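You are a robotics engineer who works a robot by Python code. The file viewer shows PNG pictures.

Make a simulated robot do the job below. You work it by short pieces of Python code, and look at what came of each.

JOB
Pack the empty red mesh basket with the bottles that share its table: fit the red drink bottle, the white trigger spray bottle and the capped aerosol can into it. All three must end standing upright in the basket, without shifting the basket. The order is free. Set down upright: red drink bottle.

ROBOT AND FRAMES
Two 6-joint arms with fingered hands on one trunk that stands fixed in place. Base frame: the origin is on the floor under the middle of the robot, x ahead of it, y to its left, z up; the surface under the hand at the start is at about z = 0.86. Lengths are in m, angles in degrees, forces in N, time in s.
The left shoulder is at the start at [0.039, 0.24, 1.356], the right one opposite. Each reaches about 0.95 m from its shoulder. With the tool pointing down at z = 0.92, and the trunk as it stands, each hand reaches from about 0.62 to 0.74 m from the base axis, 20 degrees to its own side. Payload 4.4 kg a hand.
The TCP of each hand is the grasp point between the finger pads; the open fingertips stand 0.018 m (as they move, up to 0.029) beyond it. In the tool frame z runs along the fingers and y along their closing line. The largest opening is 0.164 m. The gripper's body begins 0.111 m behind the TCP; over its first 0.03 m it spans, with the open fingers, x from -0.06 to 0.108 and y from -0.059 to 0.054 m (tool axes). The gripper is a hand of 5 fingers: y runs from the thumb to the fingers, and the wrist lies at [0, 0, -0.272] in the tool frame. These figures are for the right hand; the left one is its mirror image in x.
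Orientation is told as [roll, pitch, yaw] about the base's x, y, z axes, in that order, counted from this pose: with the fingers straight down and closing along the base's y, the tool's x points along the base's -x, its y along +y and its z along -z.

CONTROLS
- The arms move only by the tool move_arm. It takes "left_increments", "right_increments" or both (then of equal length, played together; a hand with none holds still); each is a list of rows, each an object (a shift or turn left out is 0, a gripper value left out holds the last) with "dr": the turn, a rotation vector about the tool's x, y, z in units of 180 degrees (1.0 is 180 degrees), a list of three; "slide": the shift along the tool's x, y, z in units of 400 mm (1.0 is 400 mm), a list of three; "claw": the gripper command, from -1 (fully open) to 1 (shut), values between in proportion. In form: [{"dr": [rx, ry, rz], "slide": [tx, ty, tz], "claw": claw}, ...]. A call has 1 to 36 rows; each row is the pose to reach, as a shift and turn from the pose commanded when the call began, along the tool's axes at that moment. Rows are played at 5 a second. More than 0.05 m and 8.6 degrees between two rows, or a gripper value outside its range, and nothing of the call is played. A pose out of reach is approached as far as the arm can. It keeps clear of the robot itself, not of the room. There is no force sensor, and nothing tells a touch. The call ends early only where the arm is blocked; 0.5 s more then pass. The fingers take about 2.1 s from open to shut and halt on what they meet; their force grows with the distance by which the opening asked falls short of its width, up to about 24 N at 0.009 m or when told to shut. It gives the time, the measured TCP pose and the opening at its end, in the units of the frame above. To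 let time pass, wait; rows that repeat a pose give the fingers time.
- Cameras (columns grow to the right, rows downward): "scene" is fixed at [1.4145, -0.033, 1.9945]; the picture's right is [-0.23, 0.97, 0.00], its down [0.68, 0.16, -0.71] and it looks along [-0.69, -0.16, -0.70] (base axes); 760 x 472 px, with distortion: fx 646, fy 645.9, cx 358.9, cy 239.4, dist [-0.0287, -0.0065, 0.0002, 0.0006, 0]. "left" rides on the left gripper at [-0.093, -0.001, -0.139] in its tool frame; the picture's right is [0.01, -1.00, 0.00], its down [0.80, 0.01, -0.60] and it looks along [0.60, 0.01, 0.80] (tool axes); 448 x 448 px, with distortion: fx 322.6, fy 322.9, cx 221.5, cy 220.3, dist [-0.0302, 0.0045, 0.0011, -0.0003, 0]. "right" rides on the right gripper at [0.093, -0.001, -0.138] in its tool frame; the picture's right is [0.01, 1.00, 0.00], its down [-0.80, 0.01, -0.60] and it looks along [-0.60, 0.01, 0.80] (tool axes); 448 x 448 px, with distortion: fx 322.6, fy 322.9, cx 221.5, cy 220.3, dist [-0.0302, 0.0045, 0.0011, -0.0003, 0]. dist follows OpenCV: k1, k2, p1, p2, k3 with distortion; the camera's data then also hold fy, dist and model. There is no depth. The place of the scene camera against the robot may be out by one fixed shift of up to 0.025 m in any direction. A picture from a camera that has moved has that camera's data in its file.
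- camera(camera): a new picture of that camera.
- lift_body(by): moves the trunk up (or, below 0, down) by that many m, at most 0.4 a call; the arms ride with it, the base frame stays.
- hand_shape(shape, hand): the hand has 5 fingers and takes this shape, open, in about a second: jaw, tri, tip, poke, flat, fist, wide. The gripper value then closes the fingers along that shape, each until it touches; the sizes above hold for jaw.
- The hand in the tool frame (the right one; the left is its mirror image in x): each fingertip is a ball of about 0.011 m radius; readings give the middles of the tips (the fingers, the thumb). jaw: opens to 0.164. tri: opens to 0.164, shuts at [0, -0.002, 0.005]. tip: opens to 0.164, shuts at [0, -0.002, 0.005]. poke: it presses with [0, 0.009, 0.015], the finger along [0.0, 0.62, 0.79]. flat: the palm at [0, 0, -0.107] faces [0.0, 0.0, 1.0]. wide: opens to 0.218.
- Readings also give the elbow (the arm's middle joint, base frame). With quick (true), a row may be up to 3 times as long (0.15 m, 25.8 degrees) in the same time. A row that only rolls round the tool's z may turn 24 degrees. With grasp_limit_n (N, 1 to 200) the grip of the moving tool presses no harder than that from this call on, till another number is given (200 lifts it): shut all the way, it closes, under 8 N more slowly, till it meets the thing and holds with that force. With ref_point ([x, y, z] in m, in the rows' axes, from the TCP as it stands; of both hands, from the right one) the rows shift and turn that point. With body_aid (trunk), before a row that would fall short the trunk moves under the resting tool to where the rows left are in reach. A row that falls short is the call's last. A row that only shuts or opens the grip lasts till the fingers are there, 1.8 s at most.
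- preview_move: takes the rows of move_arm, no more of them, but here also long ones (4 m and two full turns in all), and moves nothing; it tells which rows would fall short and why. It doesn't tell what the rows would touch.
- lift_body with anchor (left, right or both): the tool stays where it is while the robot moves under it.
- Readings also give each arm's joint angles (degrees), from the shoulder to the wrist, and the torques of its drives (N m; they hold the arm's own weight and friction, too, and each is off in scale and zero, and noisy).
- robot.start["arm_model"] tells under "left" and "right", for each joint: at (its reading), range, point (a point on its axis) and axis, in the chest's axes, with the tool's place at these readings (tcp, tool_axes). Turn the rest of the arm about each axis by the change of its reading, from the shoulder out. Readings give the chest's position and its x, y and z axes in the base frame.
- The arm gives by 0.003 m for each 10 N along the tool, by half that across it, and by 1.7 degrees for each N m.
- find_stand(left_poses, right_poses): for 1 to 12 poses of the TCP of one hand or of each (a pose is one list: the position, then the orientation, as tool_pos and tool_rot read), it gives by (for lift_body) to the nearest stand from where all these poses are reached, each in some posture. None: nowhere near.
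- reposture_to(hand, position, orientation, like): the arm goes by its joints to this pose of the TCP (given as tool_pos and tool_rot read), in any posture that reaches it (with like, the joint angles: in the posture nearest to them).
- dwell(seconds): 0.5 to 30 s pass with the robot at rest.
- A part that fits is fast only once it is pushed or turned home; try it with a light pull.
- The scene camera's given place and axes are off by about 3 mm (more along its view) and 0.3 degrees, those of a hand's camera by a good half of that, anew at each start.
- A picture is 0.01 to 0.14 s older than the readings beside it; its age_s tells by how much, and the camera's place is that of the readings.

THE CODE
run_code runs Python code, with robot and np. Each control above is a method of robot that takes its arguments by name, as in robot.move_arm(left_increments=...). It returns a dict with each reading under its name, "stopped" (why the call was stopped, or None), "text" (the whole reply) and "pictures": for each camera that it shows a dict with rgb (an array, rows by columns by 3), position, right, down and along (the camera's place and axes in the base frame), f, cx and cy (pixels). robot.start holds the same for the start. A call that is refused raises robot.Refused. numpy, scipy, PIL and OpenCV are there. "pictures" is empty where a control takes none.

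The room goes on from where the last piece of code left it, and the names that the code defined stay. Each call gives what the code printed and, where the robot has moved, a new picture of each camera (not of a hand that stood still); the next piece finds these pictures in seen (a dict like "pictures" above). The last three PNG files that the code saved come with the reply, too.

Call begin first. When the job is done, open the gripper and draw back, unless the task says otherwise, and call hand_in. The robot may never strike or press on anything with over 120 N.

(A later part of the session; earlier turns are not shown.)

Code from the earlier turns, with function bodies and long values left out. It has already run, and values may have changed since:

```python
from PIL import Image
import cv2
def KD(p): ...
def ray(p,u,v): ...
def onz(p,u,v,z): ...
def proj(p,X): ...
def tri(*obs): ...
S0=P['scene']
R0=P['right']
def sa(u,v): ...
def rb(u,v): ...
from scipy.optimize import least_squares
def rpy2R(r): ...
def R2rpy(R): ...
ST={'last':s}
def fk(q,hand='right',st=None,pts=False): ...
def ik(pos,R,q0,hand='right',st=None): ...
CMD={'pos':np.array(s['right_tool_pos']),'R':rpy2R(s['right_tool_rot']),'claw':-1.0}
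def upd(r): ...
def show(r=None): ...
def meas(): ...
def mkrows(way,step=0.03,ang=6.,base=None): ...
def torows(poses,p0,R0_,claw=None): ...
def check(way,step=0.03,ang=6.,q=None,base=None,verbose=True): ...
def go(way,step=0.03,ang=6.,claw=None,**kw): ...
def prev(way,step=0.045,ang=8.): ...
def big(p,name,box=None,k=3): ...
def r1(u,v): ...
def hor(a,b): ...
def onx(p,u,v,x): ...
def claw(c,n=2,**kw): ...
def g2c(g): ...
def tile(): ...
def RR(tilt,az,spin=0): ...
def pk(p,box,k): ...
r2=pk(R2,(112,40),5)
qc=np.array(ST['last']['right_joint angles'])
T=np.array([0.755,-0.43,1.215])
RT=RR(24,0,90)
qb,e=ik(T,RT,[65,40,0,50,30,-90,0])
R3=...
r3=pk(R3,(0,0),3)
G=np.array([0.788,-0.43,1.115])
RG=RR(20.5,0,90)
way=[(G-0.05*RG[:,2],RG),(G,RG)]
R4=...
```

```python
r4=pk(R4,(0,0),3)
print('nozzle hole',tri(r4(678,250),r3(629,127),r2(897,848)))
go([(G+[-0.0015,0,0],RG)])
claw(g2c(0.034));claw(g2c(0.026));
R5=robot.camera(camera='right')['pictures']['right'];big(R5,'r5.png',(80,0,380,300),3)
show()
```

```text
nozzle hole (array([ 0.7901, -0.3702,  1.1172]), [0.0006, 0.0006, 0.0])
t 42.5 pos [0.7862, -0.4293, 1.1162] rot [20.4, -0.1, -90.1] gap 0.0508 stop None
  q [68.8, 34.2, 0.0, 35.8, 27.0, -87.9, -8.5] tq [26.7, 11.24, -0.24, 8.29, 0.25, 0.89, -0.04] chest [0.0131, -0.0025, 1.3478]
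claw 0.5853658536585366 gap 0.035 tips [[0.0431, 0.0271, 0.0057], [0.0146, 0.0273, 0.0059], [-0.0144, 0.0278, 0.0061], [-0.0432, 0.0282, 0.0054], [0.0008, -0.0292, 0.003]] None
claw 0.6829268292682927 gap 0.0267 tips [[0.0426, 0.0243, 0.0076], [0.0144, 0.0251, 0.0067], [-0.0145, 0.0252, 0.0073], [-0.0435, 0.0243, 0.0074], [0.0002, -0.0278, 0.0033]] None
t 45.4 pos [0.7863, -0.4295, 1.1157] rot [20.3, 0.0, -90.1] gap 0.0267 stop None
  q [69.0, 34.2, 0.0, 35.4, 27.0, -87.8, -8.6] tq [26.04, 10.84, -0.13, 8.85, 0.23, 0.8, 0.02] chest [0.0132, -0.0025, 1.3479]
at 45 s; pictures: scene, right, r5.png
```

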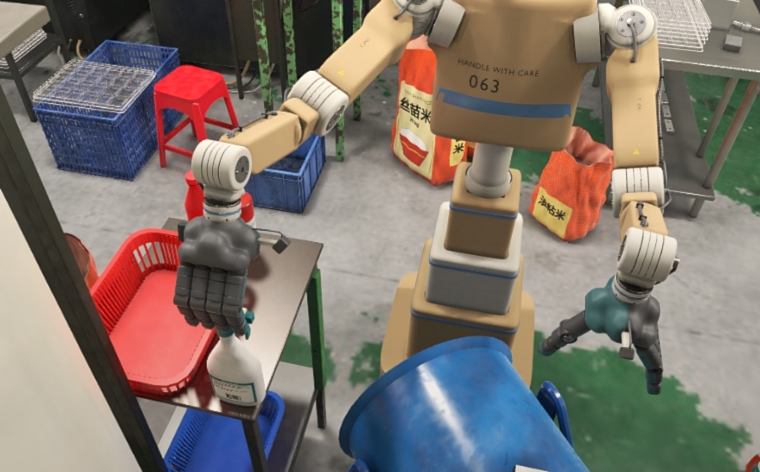

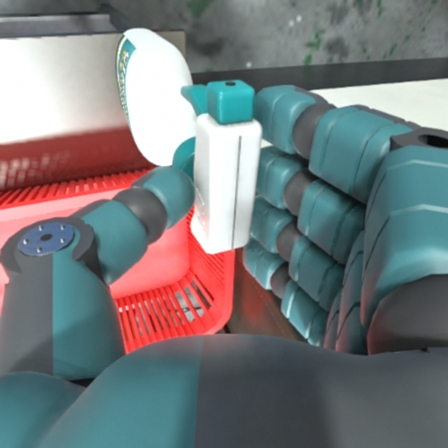

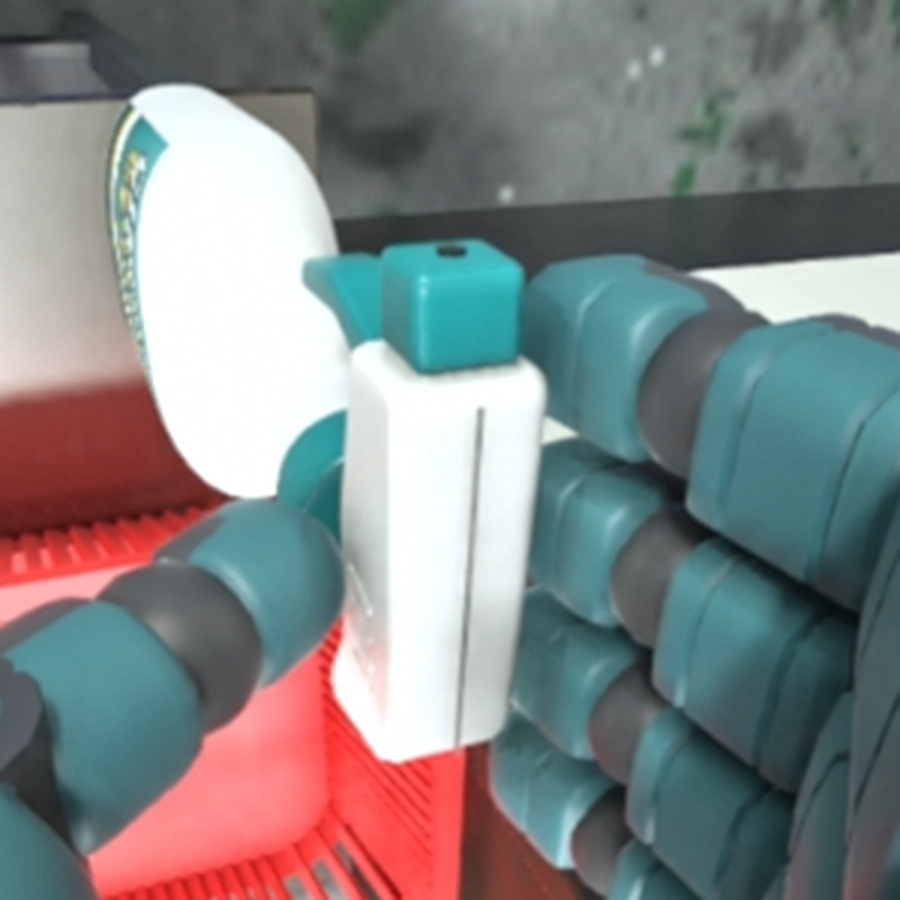

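```python
claw(g2c(0.02));claw(1.0)
R6=robot.camera(camera='right')['pictures']['right'];big(R6,'r6.png',(80,0,380,300),3)
show()
```

```text
claw 0.7560975609756098 gap 0.0241 tips [[0.0429, 0.0226, 0.0067], [0.0142, 0.0216, 0.0064], [-0.0143, 0.0223, 0.0062], [-0.0431, 0.0213, 0.0061], [0.0002, -0.0236, 0.0023]] None
claw 1.0 gap 0.0242 tips [[0.0429, 0.0226, 0.0067], [0.0142, 0.0216, 0.0064], [-0.0143, 0.0223, 0.0062], [-0.0431, 0.0213, 0.0061], [0.0002, -0.0236, 0.0023]] None
t 48.0 pos [0.7863, -0.43, 1.1149] rot [20.1, 0.0, -90.1] gap 0.0242 stop None
  q [69.1, 34.2, 0.0, 35.2, 26.9, -87.9, -8.6] tq [29.42, 12.13, -0.38, 9.9, 0.37, 1.24, -0.08] chest [0.0135, -0.0028, 1.3478]
at 48 s; pictures: scene, r6.png
```

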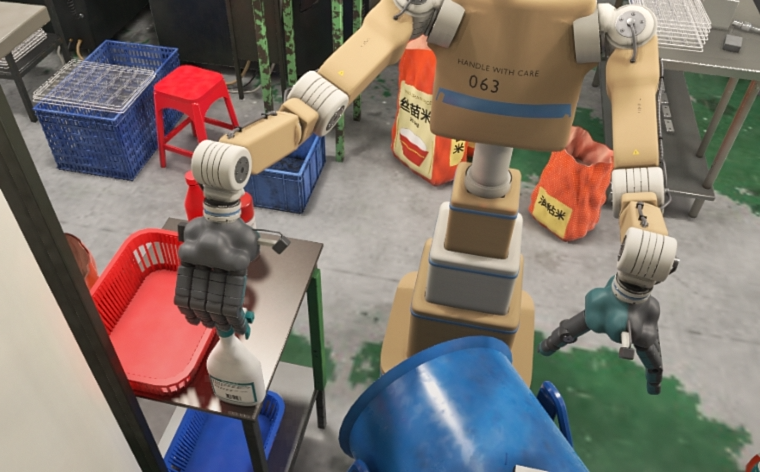

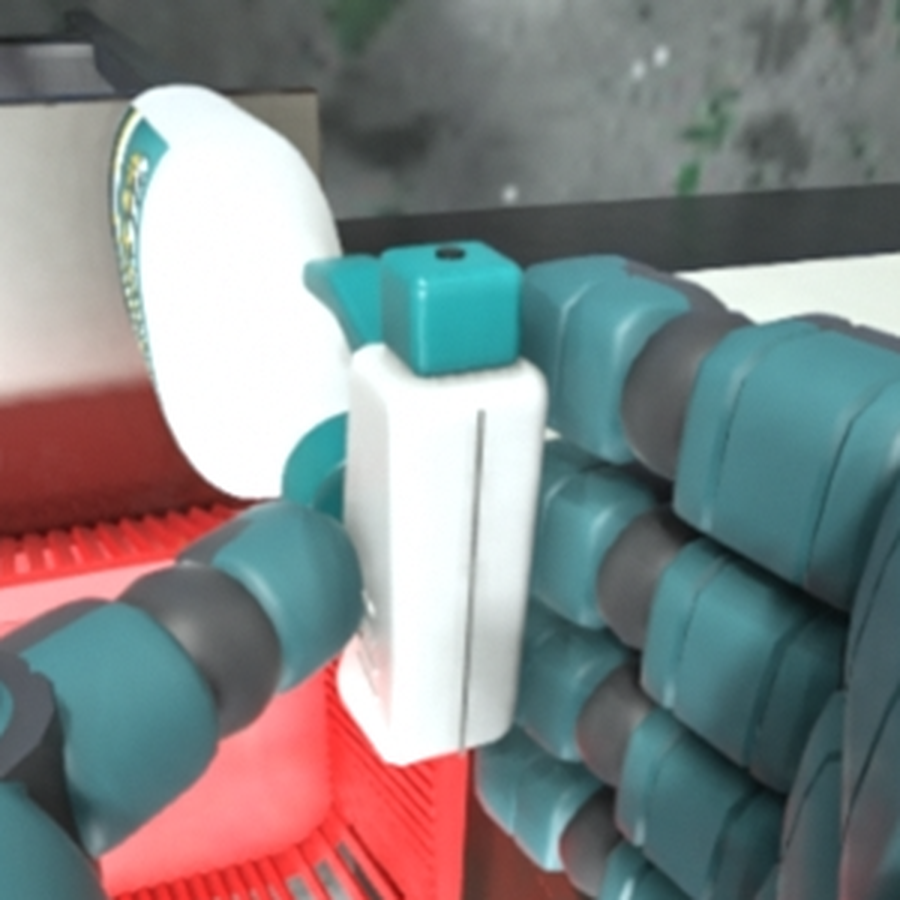

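```python
go([(CMD['pos']+[-0.003,0,0.02],RG)],step=0.005)
upd(robot.dwell(seconds=1.0));show()
R7=robot.camera(camera='right')['pictures']['right'];big(R7,'r7.png',(80,0,380,300),3)
big(robot.camera(camera='scene')['pictures']['scene'],'s7.png',(150,200,330,440),4)
```

```text
t 49.5 pos [0.7833, -0.4287, 1.1361] rot [20.2, 0.0, -90.2] gap 0.0236 stop None
  q [69.3, 35.0, 0.0, 38.4, 27.4, -91.1, -7.7] tq [31.74, 12.64, -0.17, 10.84, 0.18, 1.68, -0.06] chest [0.0143, -0.0023, 1.3464]
t 50.5 pos [0.7834, -0.4285, 1.1361] rot [20.2, 0.0, -90.2] gap 0.0236 stop None
  q [69.3, 35.0, 0.0, 38.4, 27.4, -91.2, -7.7] tq [31.5, 13.06, -0.28, 11.43, 0.26, 1.59, -0.04] chest [0.0144, -0.0023, 1.3464]
at 50 s; pictures: scene, right, r7.png, s7.png
```

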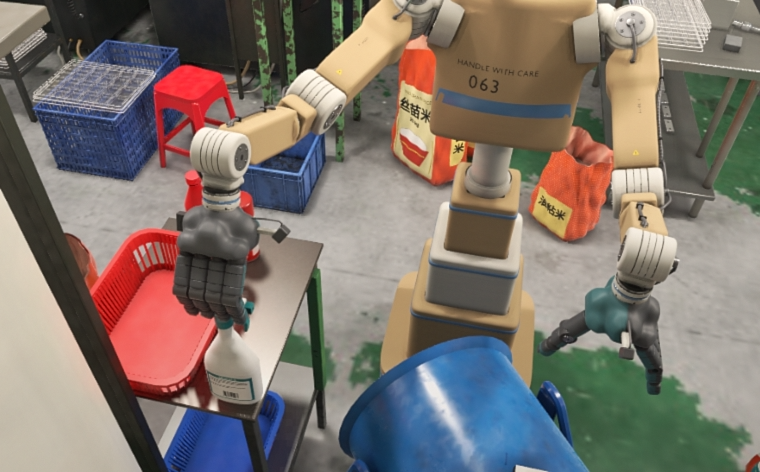

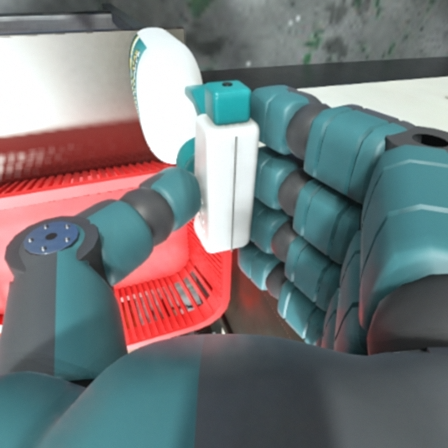

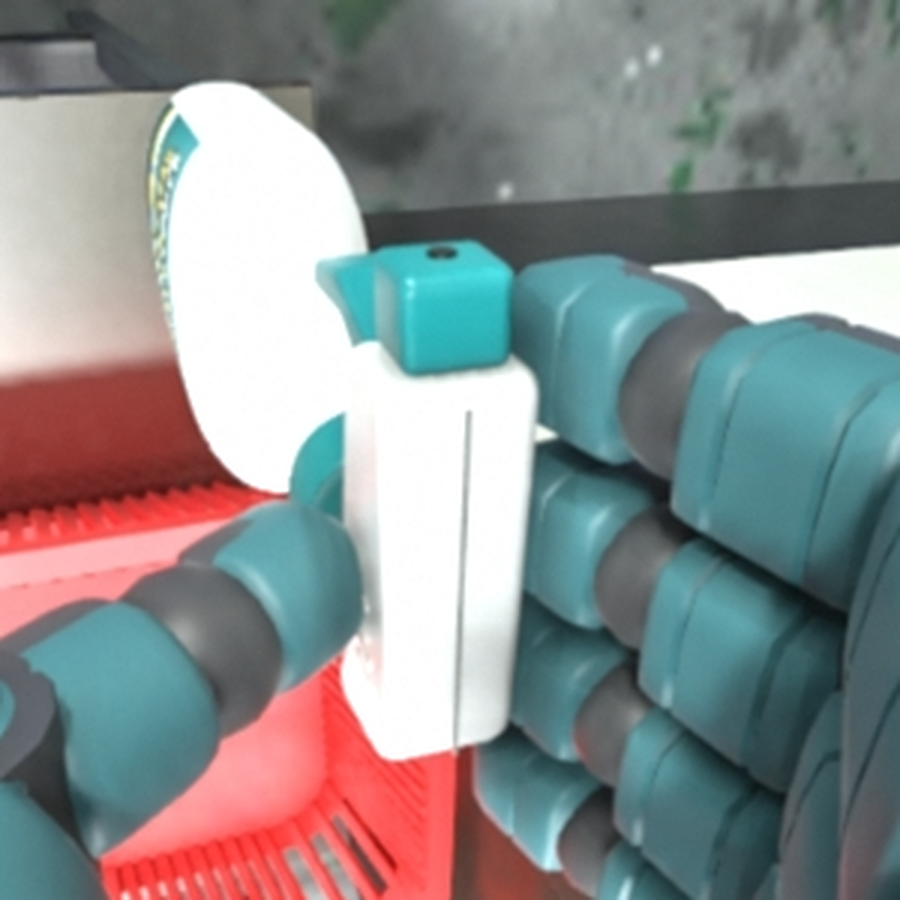

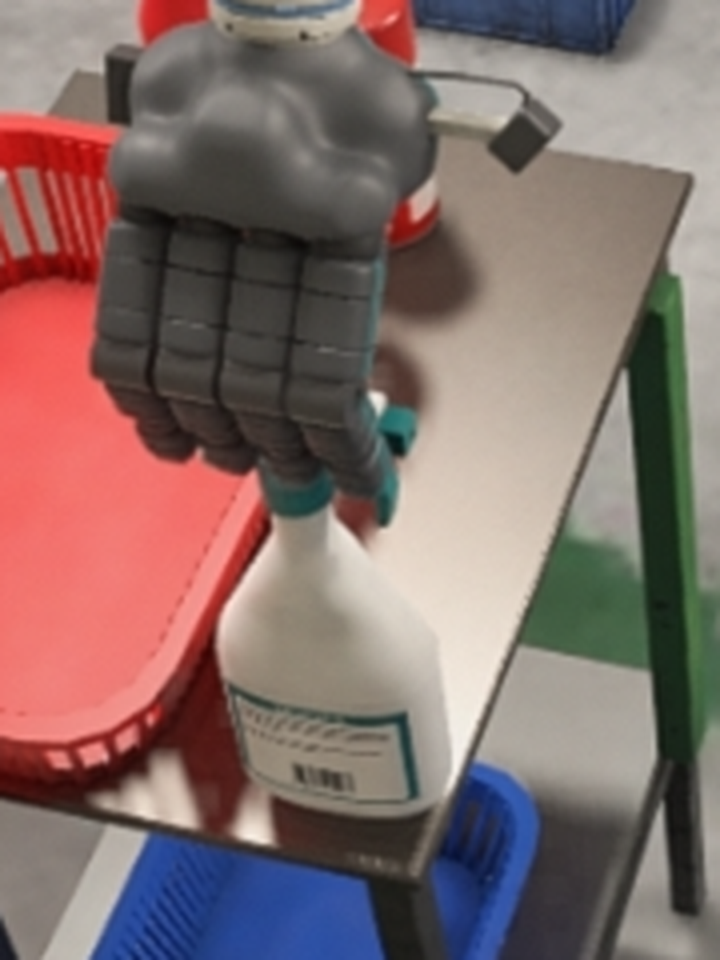

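```python
way=[((0.765,-0.428,1.17),RG),((0.73,-0.428,1.255),RR(19,0,90))]
check(way)
if prev(way): go(way,step=0.012)
R8=robot.camera(camera='right')['pictures']['right'];big(R8,'r8.png',(80,0,380,300),3)
for xy in [(0.68,-0.612),(0.67,-0.612),(0.66,-0.612)]:
    for z in (1.25,1.12):
        q,e=ik(np.array([*xy,z]),RR(17,-30,90),ST['last']['right_joint angles']);print(xy,z,q.round(0),round(e,4))
```

```text
check: err 0.0 maxstep 4.8 min [  69.   36.    0.   38.   28. -108.   -8.] max [ 73.  40.   0.  50.  31. -92.  -4.] end [  73.   40.    0.   50.   31. -108.   -4.]
every row is in reach

t 53.4 pos [0.7295, -0.427, 1.2551] rot [19.0, 0.2, -89.8] gap 0.0235 stop None
  q [72.2, 40.6, 0.0, 53.1, 31.6, -109.9, -3.2] tq [29.83, 12.91, -0.37, 9.36, 0.13, 1.51, -0.04] chest [0.0141, -0.0024, 1.3464]
(0.68, -0.612) 1.25 [  77.   51.    0.   30.   23. -100.    5.] 0.0
(0.68, -0.612) 1.12 [ 60.  49.   0.  41.  30. -94.  10.] 0.0
(0.67, -0.612) 1.25 [  74.   52.    0.   37.   25. -103.    7.] 0.0
(0.67, -0.612) 1.12 [ 57.  50.   0.  46.  32. -96.  12.] 0.0
(0.66, -0.612) 1.25 [  70.   54.    0.   42.   28. -106.    9.] 0.0
(0.66, -0.612) 1.12 [ 54.  51.   0.  50.  34. -97.  13.] 0.0
at 53 s; pictures: scene, right, r8.png
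```

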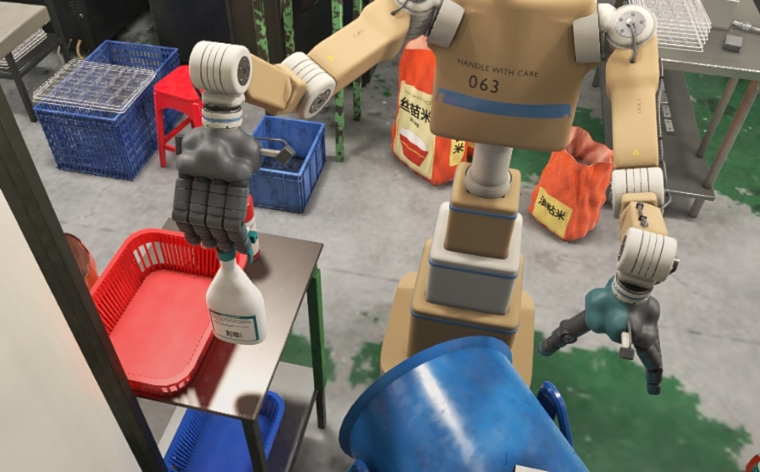

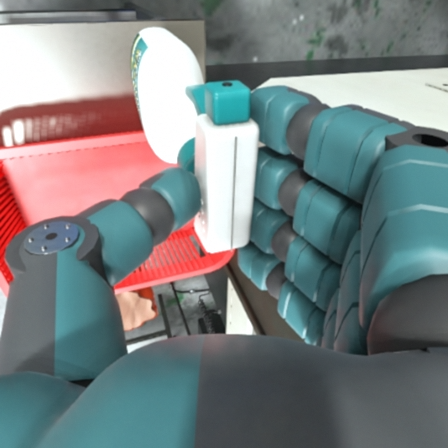

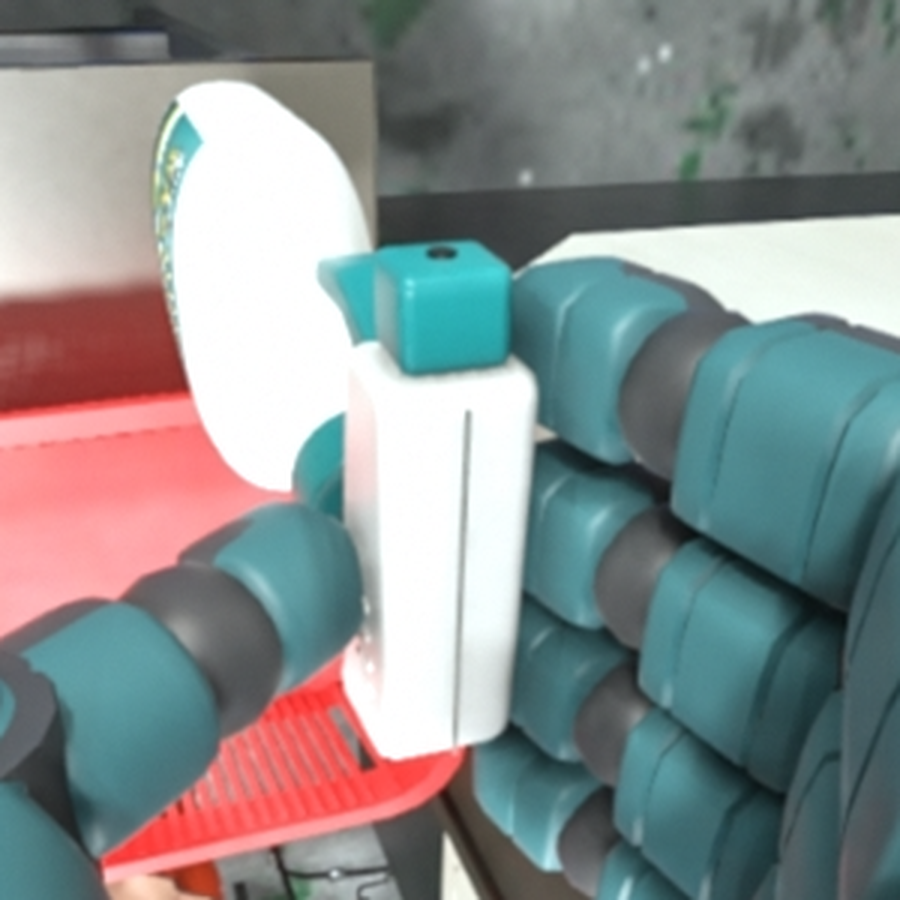

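```python
RP=RR(16,-30,90)
way=[((0.70,-0.52,1.255),RR(17,-15,90)),((0.68,-0.617,1.25),RP),((0.68,-0.617,1.14),RP)]
check(way)
if prev(way): go(way,step=0.015,ang=3)
R9=robot.camera(camera='right')['pictures']['right'];big(R9,'r9.png',(0,0,400,340),3)
big(robot.camera(camera='scene')['pictures']['scene'],'s9.png',(70,180,300,420),5)
```

```text
check: err 0.0 maxstep 9.7 min [  64.   42.    0.   22.   20. -108.   -3.] max [ 82.  51.   0.  49.  30. -94.   8.] end [ 64.  50.   0.  36.  28. -94.   8.]
every row is in reach

t 58.3 pos [0.6799, -0.6169, 1.1413] rot [15.7, -0.2, -120.3] gap 0.023 stop None
  q [61.9, 50.2, 0.0, 41.7, 29.6, -97.1, 10.1] tq [26.86, 17.67, -0.12, 10.12, -0.17, 1.15, 0.03] chest [0.0135, -0.0048, 1.3461]
at 58 s; pictures: scene, right, r9.png, s9.png
```

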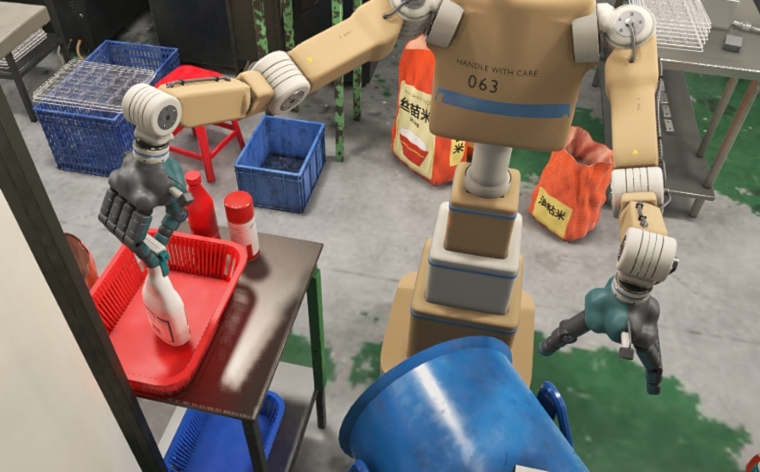

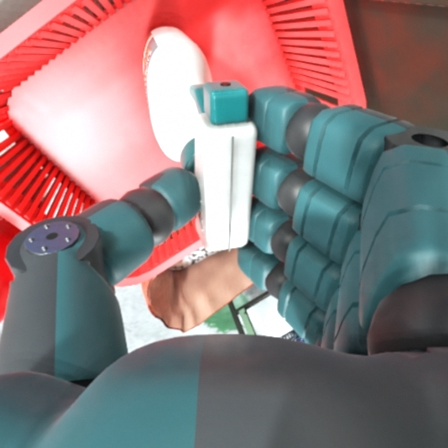

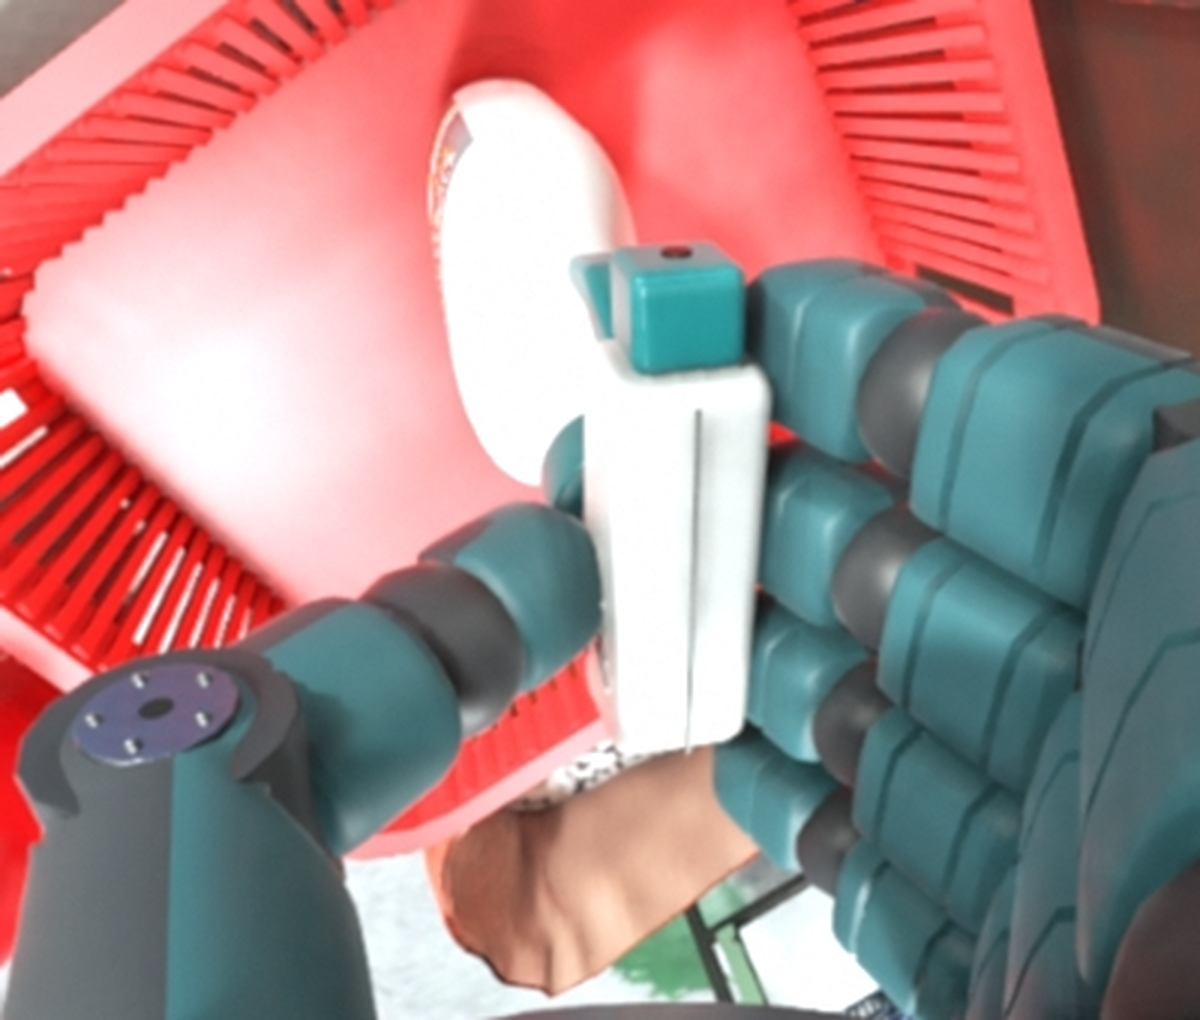

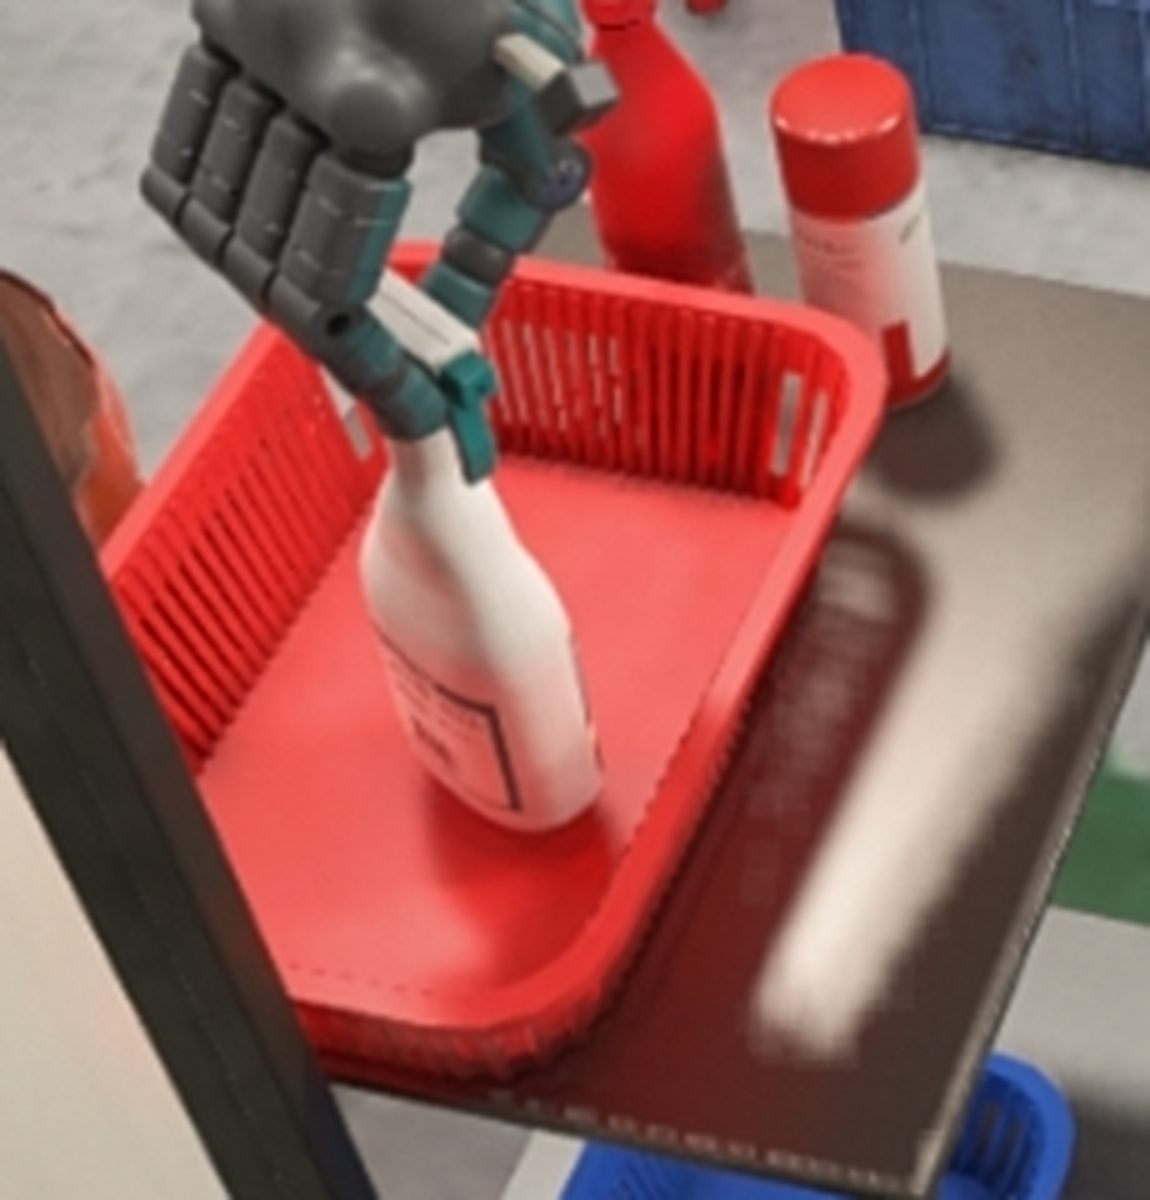

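```python
def tq(n=2):
    T=[ST['last']['right_joint torques']]
    for i in range(n-1): T.append(upd(robot.dwell(seconds=0.5))['right_joint torques'])
    return np.mean(T,0)
def jac_z():
    q=np.array(ST['last']['right_joint angles'],float);J=[]
    for i in range(7):
        d=np.zeros(7);d[i]=0.5;J.append((fk(q+d)[0][2]-fk(q-d)[0][2])/np.radians(1))
    return np.array(J)
import io,contextlib
def quiet(f,*a,**k):
    with contextlib.redirect_stdout(io.StringIO()): return f(*a,**k)
def descend(zs,thr):
    J=jac_z();t0=None
    for z in zs:
        quiet(go,[(np.r_[CMD['pos'][:2],z],CMD['R'])],step=0.004)
        t=tq(3)
        if t0 is None:t0=t
        F=-(t-t0)@J/(J@J)
        print(round(z,4),'meas',ST['last']['right_tool_pos'],'support N',round(F,1),t.round(1),'gap',ST['last']['right_finger_gap'])
        if F>thr: return True
    return False
print(descend([1.132,1.127,1.124,1.122,1.120,1.118,1.116,1.114],3.5))
R10=robot.camera(camera='right')['pictures']['right'];big(R10,'r10.png',(80,0,380,300),3)
```

```text
1.132 meas [0.6806, -0.6166, 1.1324] support N 0.0 [27.4 17.6 -0.1 10.3 -0.2  1.3 -0. ] gap 0.023
1.127 meas [0.6801, -0.6167, 1.1279] support N -0.2 [27.6 17.7 -0.1 10.3 -0.2  1.3 -0. ] gap 0.0228
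1.124 meas [0.6786, -0.6181, 1.1243] support N 0.2 [27.6 17.1 -0.1 10.1 -0.2  1.3 -0. ] gap 0.0228
1.122 meas [0.6792, -0.6172, 1.1226] support N 0.1 [27.2 17.8 -0.3 10.2 -0.2  1.3 -0. ] gap 0.0228
1.12 meas [0.6804, -0.6168, 1.1214] support N 3.0 [25.8 16.1 -0.2  9.3 -0.2  1.1 -0. ] gap 0.0228
1.118 meas [0.6796, -0.6163, 1.1213] support N 7.4 [23.  14.6 -0.2  7.9 -0.2  0.7 -0. ] gap 0.0228
True
at 68 s; pictures: scene, right, r10.png
```

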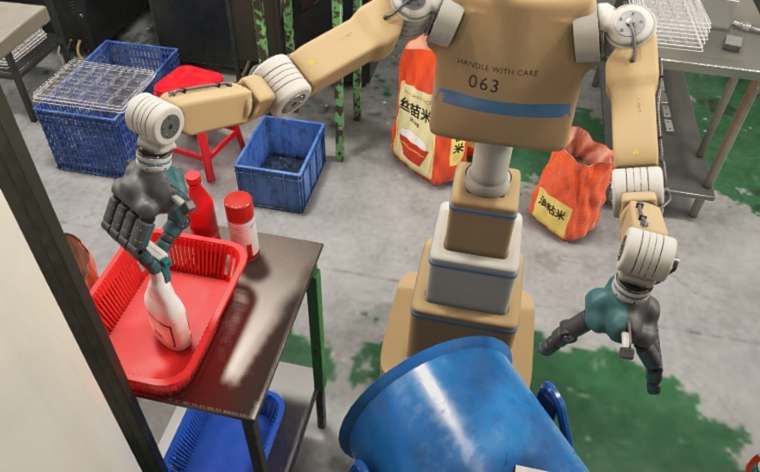

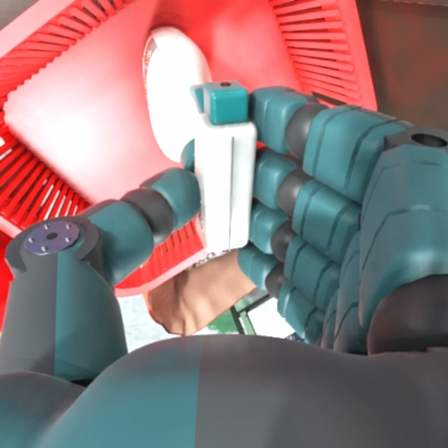

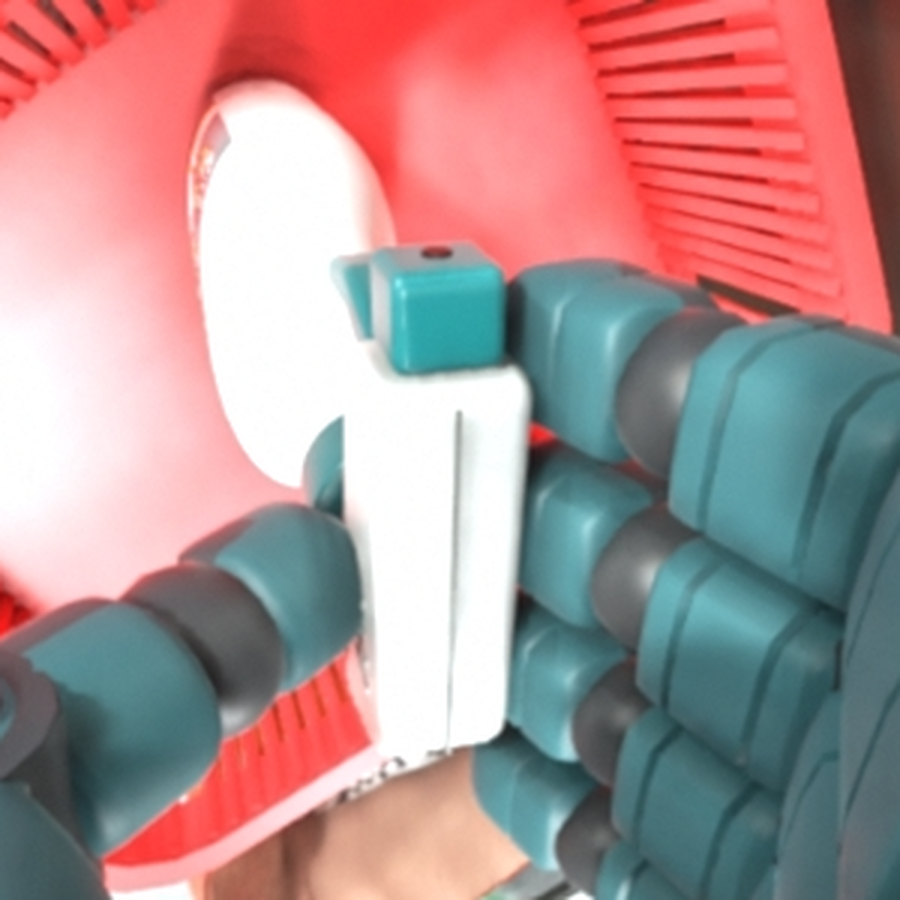

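```python
h=np.array([np.cos(np.radians(-30)),np.sin(np.radians(-30)),0])
go([(CMD['pos']+0.010*h,RR(17.5,-30,90))],step=0.003)
for g in (0.024,0.028,0.034,0.045,0.08): quiet(claw,g2c(g))
show()
R11=robot.camera(camera='right')['pictures']['right'];big(R11,'r11.png',(80,0,380,300),3)
```

```text
t 68.8 pos [0.6871, -0.6204, 1.1203] rot [16.8, 0.0, -120.0] gap 0.0229 stop None
  q [61.6, 49.4, 0.0, 38.3, 29.1, -92.7, 8.9] tq [24.15, 15.64, -0.28, 8.85, -0.38, 1.2, -0.01] chest [0.0121, -0.0027, 1.3463]
t 73.7 pos [0.6896, -0.6216, 1.1198] rot [17.4, 0.2, -120.0] gap 0.0787 stop None
  q [61.3, 49.3, 0.0, 38.5, 29.2, -92.1, 9.0] tq [22.92, 14.43, -0.28, 7.75, -0.09, 0.79, -0.04] chest [0.0121, -0.0027, 1.3463]
at 74 s; pictures: scene, right, r11.png
```

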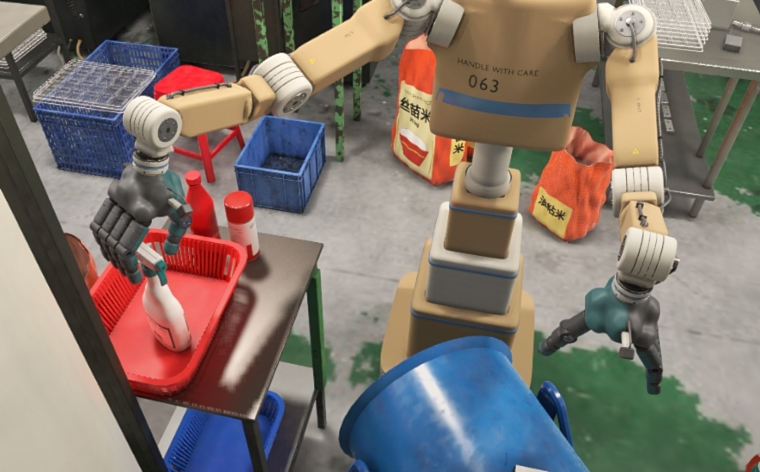

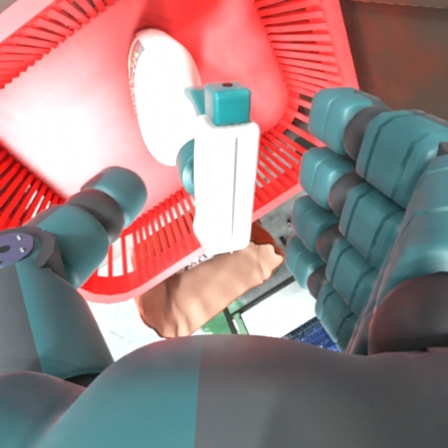

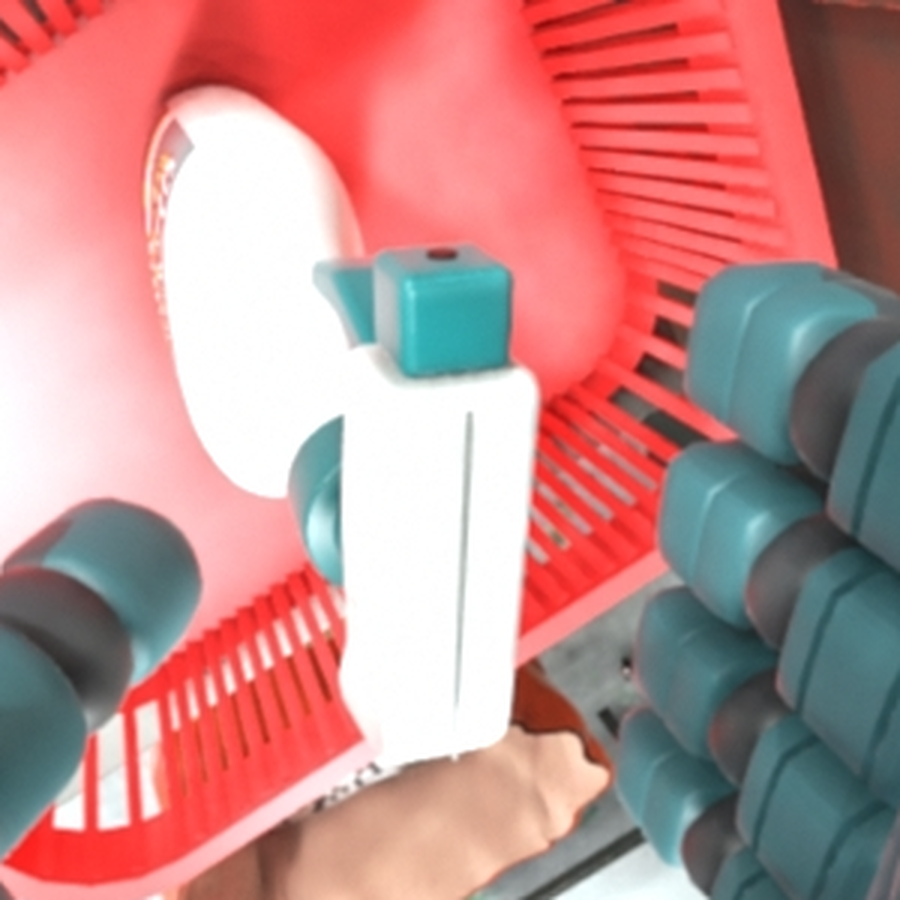

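```python
way=[(CMD['pos']-0.075*CMD['R'][:,2],CMD['R']),((0.55,-0.60,1.20),RR(8,-15,90)),((0.405,-0.56,1.17),RR(0,0,90))]
check(way)
if prev(way):
    go(way[:1],step=0.015);go(way[1:],claw=-1.0)
    R12=robot.camera(camera='right')['pictures']['right'];big(R12,'r12.png')
```

```text
check: err 0.0096 maxstep 7.3 min [  16.   50.    0.   38.   28. -115.    7.] max [ 64.  89.   0.  96.  92. -94.  12.] end [  16.   89.    0.   96.   92. -105.   11.]
right hand would fall short: row 5, 6, 7 (row 5: joint 5 at its end (1 is at the shoulder); short by 0.018 m and 3.0 degrees; another posture of the arm reaches the last pose; with body_aid the robot looks for a place from which the rows are in reach)
at 74 s; pictures: scene
```

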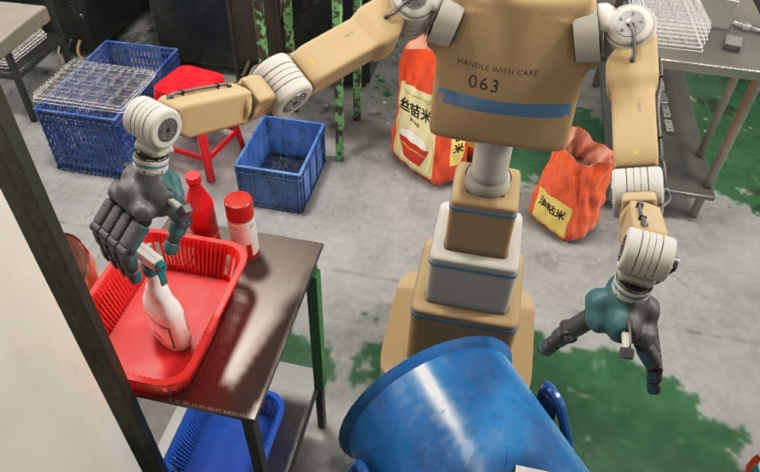

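```python
way=[(CMD['pos']-0.075*CMD['R'][:,2],CMD['R']),((0.55,-0.60,1.19),RR(18,-20,90)),((0.46,-0.57,1.18),RR(10,-10,90)),((0.405,-0.56,1.17),RR(0,0,90))]
check(way)
if prev(way):
    go(way[:1],step=0.015);go(way[1:],claw=-1.0)
    R12=robot.camera(camera='right')['pictures']['right'];big(R12,'r12.png')
```

```text
check: err 0.0 maxstep 12.5 min [  16.   50.    0.   38.   28. -107.    9.] max [ 64.  89.   0.  96.  92. -94.  20.] end [  16.   89.    0.   96.   92. -105.   11.]
every row is in reach

t 75.6 pos [0.6685, -0.6106, 1.1914] rot [17.4, 0.2, -120.0] gap 0.0788 stop None
  q [62.3, 52.7, 0.0, 48.2, 31.4, -102.6, 11.9] tq [21.67, 13.72, -0.25, 7.12, -0.15, 0.76, -0.03] chest [0.0119, -0.0027, 1.3463]
t 78.8 pos [0.4059, -0.5598, 1.1708] rot [0.1, 0.0, -90.2] gap 0.1626 stop None
  q [14.3, 92.2, 0.0, 97.4, 94.4, -102.5, 12.1] tq [9.99, 20.19, -0.17, -1.2, 0.06, 0.18, -0.02] chest [0.0089, -0.0038, 1.3465]
at 79 s; pictures: scene, right, r12.png
```

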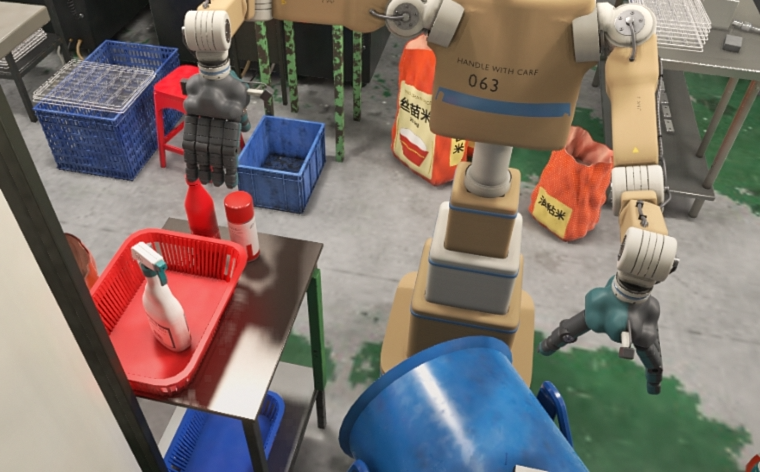

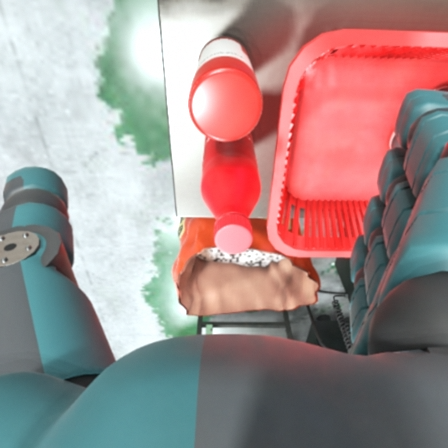

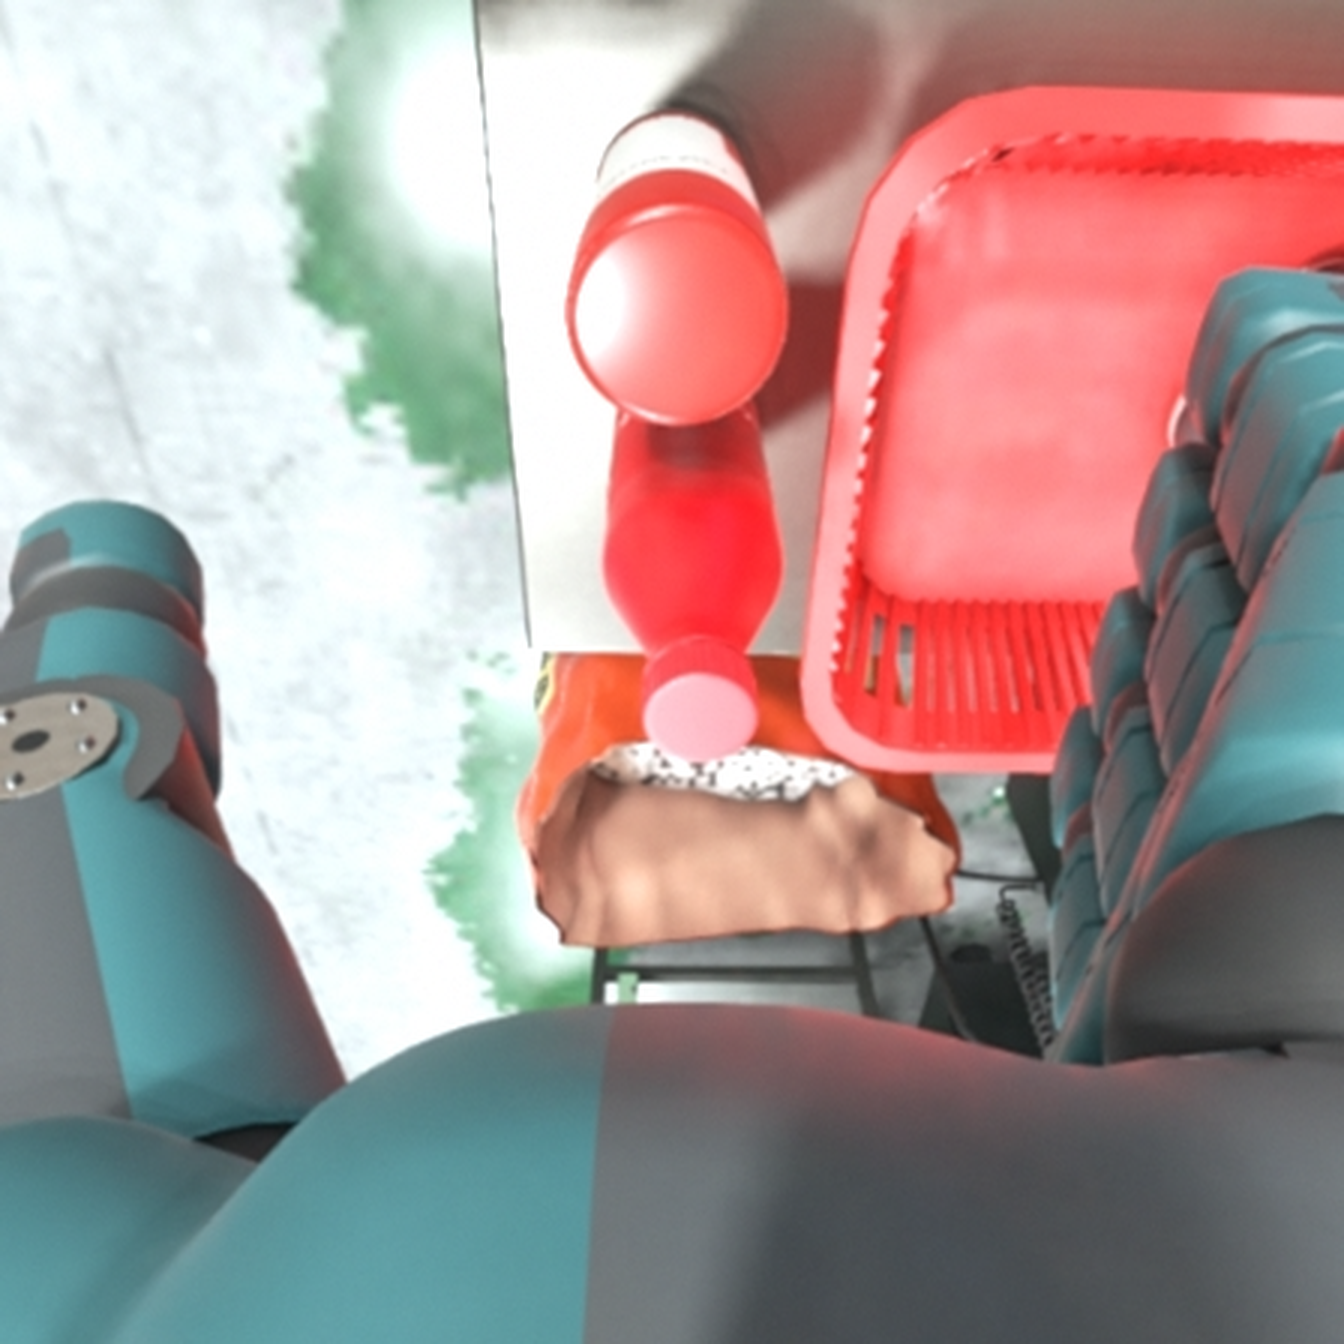

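```python
r12=pk(R12,(0,0),3)
print('can top',tri(rb(533,418),r12(678,316)))
# scene offset from points known through the hand camera
pts=[(np.array([0.7901,-0.378,1.1172]),sa(838,748)),(np.array([0.7864,-0.3889,1.0581]),sa(829,835)),(tri(rb(533,418),r12(678,316))[0],sa(795,277)),
     (onz(*rb(1010,62),.858),sa(1132,455)),(onz(*r12(528,650),.858),sa(517,352)),(onz(*r3(515,65),.858),sa(862,1155))]
def f(d):
    p=dict(S0);p['position']=S0['position']+d
    return np.r_[np.concatenate([proj(p,X)[0]-np.array(o[1:]) for X,o in pts]),d*50]
sol=least_squares(f,np.zeros(3));print('scene shift',sol.x,sol.fun.round(1));DS=sol.x
def sc(p): p=dict(p);p['position']=p['position']+DS;return p
S0c=sc(S0)
print('cap',tri((S0c,*sa(612,180)[1:]),r12(701,716)))
def ring(c,r,z): 
    a=np.linspace(0,2*np.pi,60);return np.c_[c[0]+r*np.cos(a),c[1]+r*np.sin(a),np.full(60,z)]
def overlay(p,curves,box,k):
    im=cv2.resize(p['rgb'][box[1]:box[3],box[0]:box[2]],None,fx=k,fy=k,interpolation=cv2.INTER_CUBIC)
    for C in curves:
        uv=(proj(p,C)-box[:2]+.5)*k-.5
        cv2.polylines(im,[uv.round().astype(np.int32)],False,(0,255,255),1,cv2.LINE_AA)
    return im
can=tri(rb(533,418),r12(678,316))[0];cap=tri((S0c,*sa(612,180)[1:]),r12(701,716))[0]
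cur=[ring(can,.033,z) for z in (.858,.985,can[2]-.005)]+[ring(cap,.033,z) for z in (.858,1.0)]+[ring(cap,.016,z) for z in (cap[2],cap[2]-.018)]
A=overlay(R12,cur,np.array([160,20,310,270]),4);B=overlay(R0,cur,np.array([0,0,250,250]),4);C=overlay(S0c,cur,np.array([170,160,270,285]),8)
Image.fromarray(np.hstack([A,B,C])).save('ov.png')
```

```text
can top (array([ 0.4096, -0.5564,  1.0243]), [0.001, 0.001])
scene shift [ 0.0144 -0.0002  0.0047] [-0.4  1.4  0.8 -2.6 -1.2  2.8 -0.  -2.1  1.3 -1.7 -0.4  1.8  0.7 -0.
  0.2]
cap (array([ 0.4169, -0.65  ,  1.0924]), [0.0002, 0.0002])
at 79 s; pictures: none, as the robot has not moved
```

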